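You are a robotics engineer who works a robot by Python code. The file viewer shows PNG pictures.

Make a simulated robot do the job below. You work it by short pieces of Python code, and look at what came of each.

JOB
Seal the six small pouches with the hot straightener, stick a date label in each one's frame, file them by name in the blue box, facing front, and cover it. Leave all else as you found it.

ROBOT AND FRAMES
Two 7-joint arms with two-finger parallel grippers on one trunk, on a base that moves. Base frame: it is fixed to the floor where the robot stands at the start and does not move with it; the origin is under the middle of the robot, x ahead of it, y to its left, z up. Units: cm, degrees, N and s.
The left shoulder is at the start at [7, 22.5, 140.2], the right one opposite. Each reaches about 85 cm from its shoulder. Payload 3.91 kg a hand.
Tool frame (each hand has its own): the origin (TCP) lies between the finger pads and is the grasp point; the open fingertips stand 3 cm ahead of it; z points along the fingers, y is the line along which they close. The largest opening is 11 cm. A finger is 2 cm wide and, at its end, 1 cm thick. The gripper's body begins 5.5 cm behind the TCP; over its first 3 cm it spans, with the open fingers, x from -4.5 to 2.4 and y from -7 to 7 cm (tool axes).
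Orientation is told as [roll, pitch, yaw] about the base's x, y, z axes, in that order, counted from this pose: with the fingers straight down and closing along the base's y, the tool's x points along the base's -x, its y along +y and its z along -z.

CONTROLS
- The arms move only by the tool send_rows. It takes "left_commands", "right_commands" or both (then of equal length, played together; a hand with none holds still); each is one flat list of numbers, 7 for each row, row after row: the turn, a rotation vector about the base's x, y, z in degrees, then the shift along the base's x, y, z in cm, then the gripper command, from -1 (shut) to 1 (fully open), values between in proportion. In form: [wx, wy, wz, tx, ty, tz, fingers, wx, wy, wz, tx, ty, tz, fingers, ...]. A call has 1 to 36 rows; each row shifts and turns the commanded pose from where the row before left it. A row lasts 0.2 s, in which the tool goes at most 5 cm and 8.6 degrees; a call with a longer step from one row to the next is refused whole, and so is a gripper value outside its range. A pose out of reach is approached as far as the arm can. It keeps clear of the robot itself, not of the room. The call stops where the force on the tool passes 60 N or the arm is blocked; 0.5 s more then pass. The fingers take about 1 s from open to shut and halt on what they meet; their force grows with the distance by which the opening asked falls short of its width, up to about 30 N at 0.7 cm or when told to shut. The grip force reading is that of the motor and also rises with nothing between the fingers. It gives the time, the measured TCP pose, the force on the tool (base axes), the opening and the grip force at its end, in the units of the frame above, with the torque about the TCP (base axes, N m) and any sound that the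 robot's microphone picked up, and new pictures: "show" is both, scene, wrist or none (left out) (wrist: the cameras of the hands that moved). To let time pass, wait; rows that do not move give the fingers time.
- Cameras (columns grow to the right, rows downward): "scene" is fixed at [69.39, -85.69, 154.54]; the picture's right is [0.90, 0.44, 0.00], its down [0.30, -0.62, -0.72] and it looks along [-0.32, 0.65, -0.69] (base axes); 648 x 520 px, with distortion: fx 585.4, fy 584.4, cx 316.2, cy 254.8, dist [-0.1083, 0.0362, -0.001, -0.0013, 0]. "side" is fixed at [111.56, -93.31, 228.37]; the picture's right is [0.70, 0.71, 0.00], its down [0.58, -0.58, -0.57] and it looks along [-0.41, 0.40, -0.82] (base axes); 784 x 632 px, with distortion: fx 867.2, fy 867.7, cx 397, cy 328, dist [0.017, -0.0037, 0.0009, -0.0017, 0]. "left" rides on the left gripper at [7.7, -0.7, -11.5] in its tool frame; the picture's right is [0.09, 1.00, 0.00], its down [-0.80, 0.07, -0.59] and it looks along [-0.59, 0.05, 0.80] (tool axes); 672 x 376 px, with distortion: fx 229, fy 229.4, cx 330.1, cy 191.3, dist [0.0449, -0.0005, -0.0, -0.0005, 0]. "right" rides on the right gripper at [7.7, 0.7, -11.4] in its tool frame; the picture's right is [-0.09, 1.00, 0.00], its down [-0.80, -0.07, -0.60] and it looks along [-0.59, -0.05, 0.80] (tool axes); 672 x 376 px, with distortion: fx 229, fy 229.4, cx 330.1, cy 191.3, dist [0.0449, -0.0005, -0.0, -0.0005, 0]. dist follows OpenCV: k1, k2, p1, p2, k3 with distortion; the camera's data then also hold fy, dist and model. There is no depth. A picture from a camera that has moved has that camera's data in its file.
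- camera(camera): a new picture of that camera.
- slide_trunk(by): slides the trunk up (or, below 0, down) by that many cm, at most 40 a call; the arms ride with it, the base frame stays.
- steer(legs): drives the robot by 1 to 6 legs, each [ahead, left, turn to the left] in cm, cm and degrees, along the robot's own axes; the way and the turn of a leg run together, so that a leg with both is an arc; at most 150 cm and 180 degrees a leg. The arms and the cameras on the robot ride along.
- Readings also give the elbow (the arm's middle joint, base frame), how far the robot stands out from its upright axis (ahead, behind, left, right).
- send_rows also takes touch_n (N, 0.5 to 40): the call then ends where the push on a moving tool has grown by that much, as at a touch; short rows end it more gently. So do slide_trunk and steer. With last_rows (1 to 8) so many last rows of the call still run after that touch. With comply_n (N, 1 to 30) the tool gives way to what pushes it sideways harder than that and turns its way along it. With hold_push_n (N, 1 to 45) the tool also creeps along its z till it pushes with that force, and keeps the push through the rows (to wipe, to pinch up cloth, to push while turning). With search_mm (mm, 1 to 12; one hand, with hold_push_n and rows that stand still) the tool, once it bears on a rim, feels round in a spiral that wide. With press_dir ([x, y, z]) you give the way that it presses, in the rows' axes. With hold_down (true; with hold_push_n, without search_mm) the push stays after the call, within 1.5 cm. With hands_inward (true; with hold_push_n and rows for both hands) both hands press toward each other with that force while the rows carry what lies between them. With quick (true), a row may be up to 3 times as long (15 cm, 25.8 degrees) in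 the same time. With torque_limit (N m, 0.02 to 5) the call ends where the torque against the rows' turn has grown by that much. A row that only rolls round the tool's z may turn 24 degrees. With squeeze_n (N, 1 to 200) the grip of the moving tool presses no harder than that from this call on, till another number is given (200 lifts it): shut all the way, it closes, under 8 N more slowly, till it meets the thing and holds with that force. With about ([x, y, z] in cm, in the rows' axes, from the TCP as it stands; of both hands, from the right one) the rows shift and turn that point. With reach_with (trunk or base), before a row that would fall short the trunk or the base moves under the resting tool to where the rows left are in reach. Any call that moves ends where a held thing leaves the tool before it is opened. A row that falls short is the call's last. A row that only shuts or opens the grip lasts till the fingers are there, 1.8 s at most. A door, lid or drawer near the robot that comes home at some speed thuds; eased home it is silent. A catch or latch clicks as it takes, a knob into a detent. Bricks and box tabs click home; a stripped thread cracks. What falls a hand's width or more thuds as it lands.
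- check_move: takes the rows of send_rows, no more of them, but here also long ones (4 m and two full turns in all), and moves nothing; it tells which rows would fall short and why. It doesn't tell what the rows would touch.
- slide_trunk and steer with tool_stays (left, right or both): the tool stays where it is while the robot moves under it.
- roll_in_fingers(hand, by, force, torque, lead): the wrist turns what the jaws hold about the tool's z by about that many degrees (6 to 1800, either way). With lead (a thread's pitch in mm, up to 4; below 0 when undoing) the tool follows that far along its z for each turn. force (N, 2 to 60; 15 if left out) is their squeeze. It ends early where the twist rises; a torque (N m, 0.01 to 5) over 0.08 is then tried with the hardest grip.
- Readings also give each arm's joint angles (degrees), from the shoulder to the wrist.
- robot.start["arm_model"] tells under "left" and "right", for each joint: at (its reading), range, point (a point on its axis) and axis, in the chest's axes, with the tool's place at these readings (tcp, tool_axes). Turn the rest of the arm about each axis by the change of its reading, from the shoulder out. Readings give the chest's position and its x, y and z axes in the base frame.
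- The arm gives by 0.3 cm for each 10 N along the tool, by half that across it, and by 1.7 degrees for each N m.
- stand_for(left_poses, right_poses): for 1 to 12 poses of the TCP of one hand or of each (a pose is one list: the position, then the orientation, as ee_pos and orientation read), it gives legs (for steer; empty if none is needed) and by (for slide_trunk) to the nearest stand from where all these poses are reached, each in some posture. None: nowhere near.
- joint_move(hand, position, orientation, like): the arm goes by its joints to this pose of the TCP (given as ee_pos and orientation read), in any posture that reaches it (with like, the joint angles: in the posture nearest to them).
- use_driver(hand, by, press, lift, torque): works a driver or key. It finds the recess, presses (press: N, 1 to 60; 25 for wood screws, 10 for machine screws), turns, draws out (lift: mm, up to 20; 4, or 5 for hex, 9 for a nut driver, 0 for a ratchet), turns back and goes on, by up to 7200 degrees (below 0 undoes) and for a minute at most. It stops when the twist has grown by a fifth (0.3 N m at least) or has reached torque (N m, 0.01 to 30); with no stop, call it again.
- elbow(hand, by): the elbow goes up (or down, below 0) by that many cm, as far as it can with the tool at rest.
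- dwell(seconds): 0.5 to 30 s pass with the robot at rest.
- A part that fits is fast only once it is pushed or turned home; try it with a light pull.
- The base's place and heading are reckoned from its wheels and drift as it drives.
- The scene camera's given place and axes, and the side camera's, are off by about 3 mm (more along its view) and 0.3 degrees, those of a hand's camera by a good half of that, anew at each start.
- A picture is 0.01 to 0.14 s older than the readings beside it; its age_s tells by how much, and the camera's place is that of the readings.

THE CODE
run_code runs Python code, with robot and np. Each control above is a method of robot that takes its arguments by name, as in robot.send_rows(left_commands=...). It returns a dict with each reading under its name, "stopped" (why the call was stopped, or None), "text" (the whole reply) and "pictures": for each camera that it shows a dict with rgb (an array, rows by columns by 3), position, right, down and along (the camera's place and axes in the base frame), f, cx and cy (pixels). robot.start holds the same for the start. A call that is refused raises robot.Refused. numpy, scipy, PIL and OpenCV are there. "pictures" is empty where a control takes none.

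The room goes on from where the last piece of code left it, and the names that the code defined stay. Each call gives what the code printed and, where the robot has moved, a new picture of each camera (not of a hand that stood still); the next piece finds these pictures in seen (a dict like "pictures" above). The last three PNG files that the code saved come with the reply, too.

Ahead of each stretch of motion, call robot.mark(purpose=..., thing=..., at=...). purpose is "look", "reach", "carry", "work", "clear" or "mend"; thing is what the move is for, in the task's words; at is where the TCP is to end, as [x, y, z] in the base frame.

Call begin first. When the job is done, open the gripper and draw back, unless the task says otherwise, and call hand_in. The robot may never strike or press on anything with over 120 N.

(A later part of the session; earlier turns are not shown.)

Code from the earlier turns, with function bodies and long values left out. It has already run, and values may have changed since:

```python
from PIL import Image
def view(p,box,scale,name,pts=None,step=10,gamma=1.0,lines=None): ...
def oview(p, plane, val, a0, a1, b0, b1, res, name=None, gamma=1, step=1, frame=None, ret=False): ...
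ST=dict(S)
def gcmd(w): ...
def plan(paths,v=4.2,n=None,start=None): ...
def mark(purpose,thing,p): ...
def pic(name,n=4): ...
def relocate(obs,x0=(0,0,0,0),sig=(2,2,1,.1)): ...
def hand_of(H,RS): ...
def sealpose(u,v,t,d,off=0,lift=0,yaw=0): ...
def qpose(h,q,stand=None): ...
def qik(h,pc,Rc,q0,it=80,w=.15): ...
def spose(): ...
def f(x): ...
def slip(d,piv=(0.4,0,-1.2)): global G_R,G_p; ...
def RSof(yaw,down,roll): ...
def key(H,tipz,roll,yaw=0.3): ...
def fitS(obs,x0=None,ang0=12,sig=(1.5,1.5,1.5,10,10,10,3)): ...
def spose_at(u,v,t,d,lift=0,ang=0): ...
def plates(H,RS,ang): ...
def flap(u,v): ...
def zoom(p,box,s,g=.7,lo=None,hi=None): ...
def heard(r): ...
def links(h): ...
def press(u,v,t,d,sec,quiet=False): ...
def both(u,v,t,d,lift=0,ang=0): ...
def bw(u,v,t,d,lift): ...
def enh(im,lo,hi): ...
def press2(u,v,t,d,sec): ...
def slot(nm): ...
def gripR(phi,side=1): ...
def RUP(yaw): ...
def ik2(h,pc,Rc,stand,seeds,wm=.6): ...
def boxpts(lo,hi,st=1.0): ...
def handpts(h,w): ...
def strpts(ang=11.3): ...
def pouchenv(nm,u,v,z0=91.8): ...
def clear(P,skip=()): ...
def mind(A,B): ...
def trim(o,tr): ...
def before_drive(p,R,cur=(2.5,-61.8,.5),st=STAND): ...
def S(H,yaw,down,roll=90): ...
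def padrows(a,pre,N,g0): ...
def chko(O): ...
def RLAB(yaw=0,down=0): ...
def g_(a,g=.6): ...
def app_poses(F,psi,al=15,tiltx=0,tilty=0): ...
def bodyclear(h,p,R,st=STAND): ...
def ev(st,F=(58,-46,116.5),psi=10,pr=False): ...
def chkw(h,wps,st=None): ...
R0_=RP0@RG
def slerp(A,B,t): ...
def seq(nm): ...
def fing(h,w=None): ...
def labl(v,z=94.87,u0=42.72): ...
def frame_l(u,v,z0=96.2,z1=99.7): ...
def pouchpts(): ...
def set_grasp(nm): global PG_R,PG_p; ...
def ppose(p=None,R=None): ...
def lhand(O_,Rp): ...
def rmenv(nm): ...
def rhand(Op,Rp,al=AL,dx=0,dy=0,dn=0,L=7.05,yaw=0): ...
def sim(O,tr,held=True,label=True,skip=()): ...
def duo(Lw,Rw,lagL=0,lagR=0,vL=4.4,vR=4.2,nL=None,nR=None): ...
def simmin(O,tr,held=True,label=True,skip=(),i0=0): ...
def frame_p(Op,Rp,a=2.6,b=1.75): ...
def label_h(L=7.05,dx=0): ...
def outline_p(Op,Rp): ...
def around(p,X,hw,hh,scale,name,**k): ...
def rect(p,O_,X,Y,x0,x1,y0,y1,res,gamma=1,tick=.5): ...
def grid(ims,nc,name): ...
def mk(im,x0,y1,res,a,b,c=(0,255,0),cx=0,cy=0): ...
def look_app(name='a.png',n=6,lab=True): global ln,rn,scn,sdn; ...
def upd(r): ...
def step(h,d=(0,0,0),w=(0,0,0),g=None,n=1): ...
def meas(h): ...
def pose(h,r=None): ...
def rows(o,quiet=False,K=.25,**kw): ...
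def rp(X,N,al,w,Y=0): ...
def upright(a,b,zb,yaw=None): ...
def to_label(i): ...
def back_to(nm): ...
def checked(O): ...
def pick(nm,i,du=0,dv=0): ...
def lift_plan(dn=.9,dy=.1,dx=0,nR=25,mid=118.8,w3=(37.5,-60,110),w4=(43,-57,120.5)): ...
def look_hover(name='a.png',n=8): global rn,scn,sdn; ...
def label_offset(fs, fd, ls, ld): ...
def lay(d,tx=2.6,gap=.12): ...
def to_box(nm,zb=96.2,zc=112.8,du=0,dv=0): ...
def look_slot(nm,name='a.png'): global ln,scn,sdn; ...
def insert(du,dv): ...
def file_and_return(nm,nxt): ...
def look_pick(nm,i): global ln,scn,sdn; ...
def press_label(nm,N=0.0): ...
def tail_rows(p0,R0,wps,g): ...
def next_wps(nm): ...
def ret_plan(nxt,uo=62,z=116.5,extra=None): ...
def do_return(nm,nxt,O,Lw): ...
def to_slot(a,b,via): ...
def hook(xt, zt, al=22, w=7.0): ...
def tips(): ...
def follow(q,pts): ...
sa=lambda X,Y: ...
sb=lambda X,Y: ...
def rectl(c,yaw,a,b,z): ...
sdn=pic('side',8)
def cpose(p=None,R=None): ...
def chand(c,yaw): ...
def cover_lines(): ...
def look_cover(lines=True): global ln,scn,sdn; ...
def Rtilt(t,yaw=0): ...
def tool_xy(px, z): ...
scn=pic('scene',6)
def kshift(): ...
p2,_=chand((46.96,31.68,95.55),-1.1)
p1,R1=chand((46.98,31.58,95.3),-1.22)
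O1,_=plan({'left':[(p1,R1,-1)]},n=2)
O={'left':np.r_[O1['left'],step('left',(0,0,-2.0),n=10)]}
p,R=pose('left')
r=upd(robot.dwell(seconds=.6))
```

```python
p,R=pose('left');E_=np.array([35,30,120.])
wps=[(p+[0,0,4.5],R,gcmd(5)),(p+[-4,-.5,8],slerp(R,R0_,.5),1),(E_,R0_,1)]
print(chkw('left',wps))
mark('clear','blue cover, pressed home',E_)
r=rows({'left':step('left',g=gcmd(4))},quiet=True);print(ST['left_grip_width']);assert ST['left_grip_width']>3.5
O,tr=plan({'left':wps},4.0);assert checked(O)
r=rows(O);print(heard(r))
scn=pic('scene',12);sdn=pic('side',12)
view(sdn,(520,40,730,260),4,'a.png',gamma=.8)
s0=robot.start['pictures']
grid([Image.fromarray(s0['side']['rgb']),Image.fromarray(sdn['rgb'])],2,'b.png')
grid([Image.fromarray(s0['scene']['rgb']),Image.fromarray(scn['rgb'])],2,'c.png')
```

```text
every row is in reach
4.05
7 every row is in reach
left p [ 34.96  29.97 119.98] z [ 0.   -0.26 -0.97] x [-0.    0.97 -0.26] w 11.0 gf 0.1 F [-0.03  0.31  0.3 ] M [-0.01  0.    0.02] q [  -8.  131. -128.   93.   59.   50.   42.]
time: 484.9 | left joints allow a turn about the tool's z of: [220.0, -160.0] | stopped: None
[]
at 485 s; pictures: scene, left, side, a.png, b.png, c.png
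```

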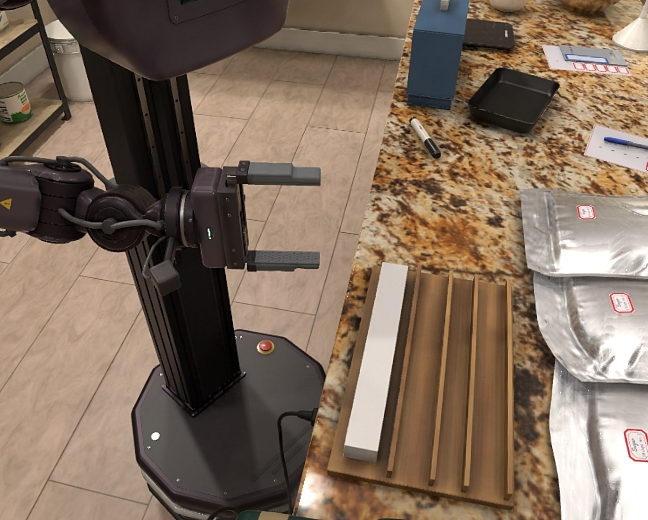

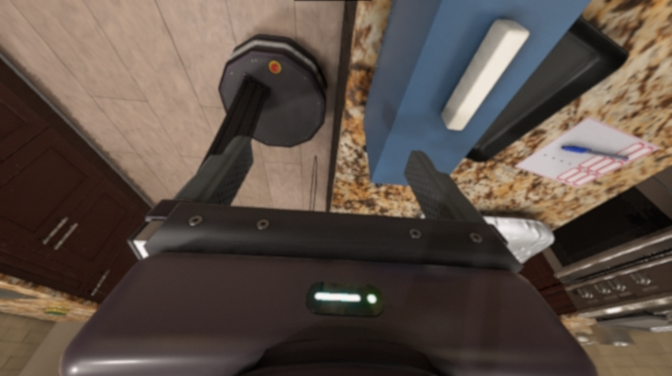

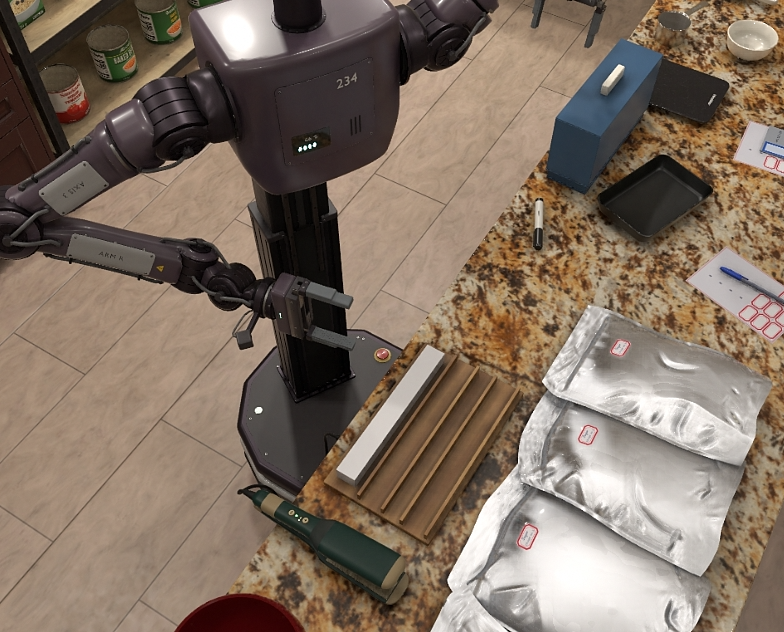

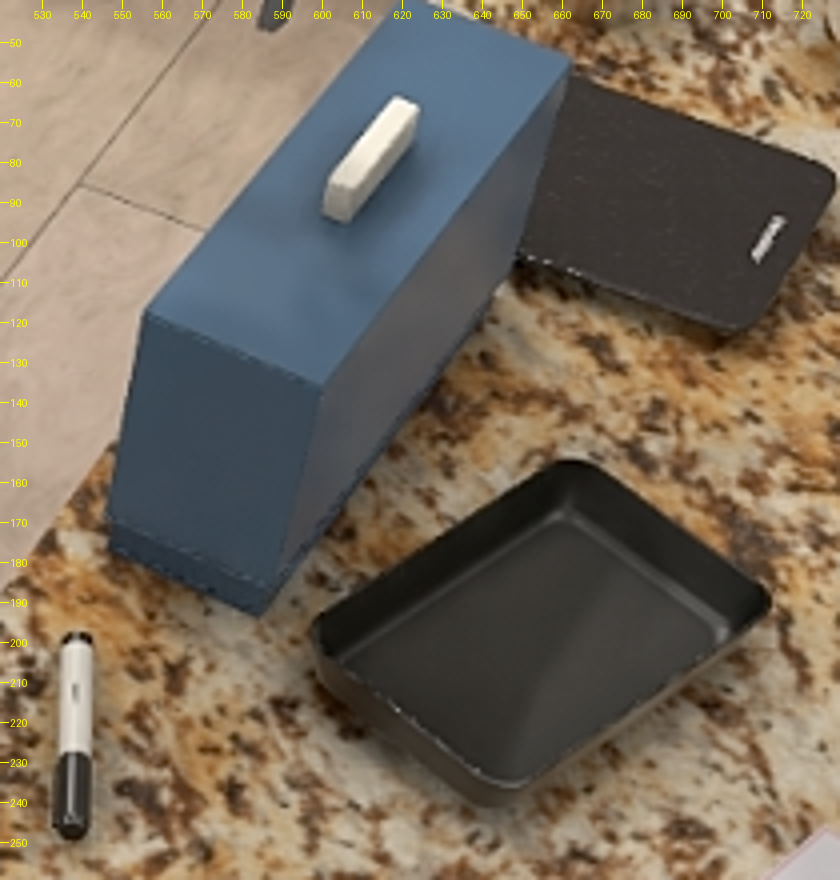

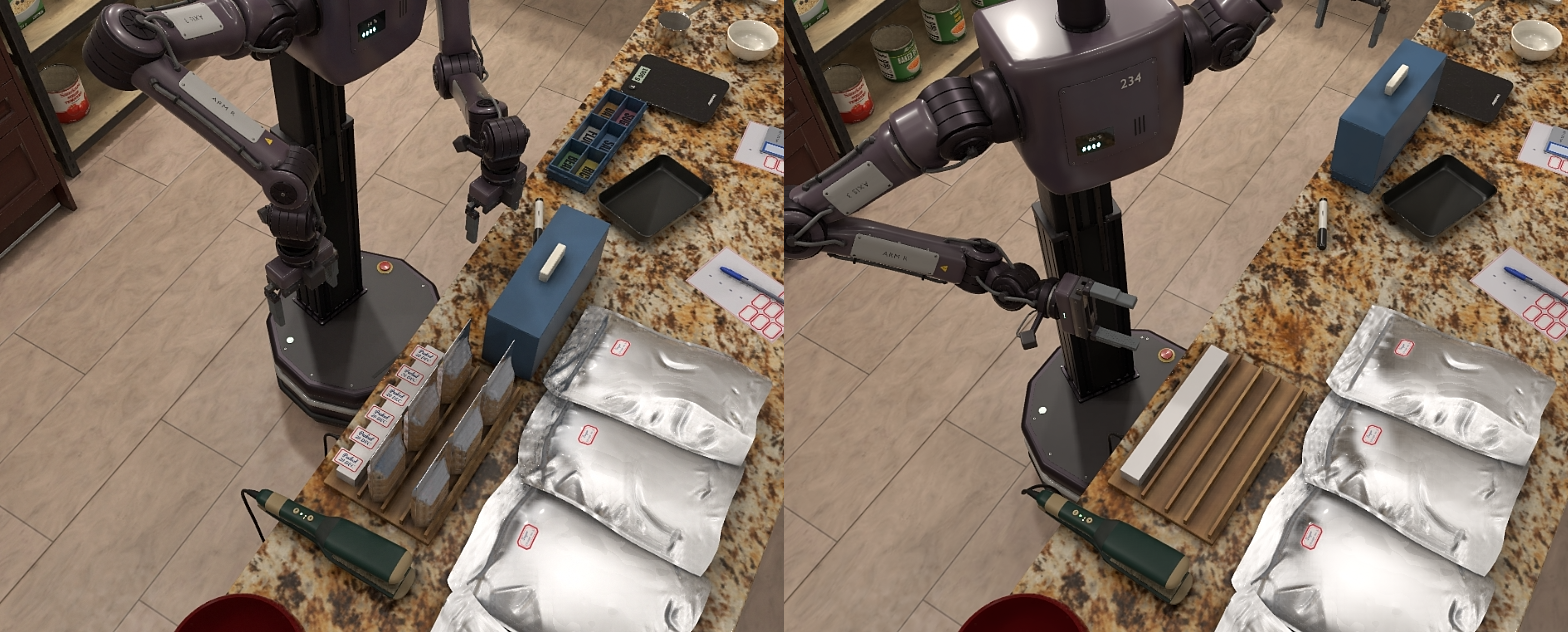

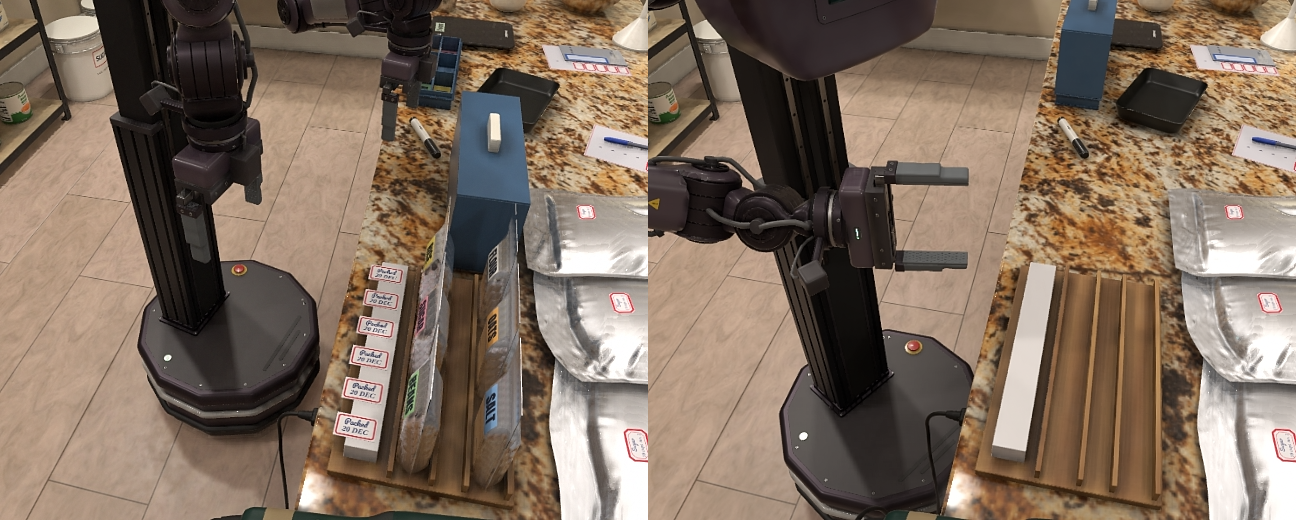

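Request:
hand_in()

```text
Handed in.
```

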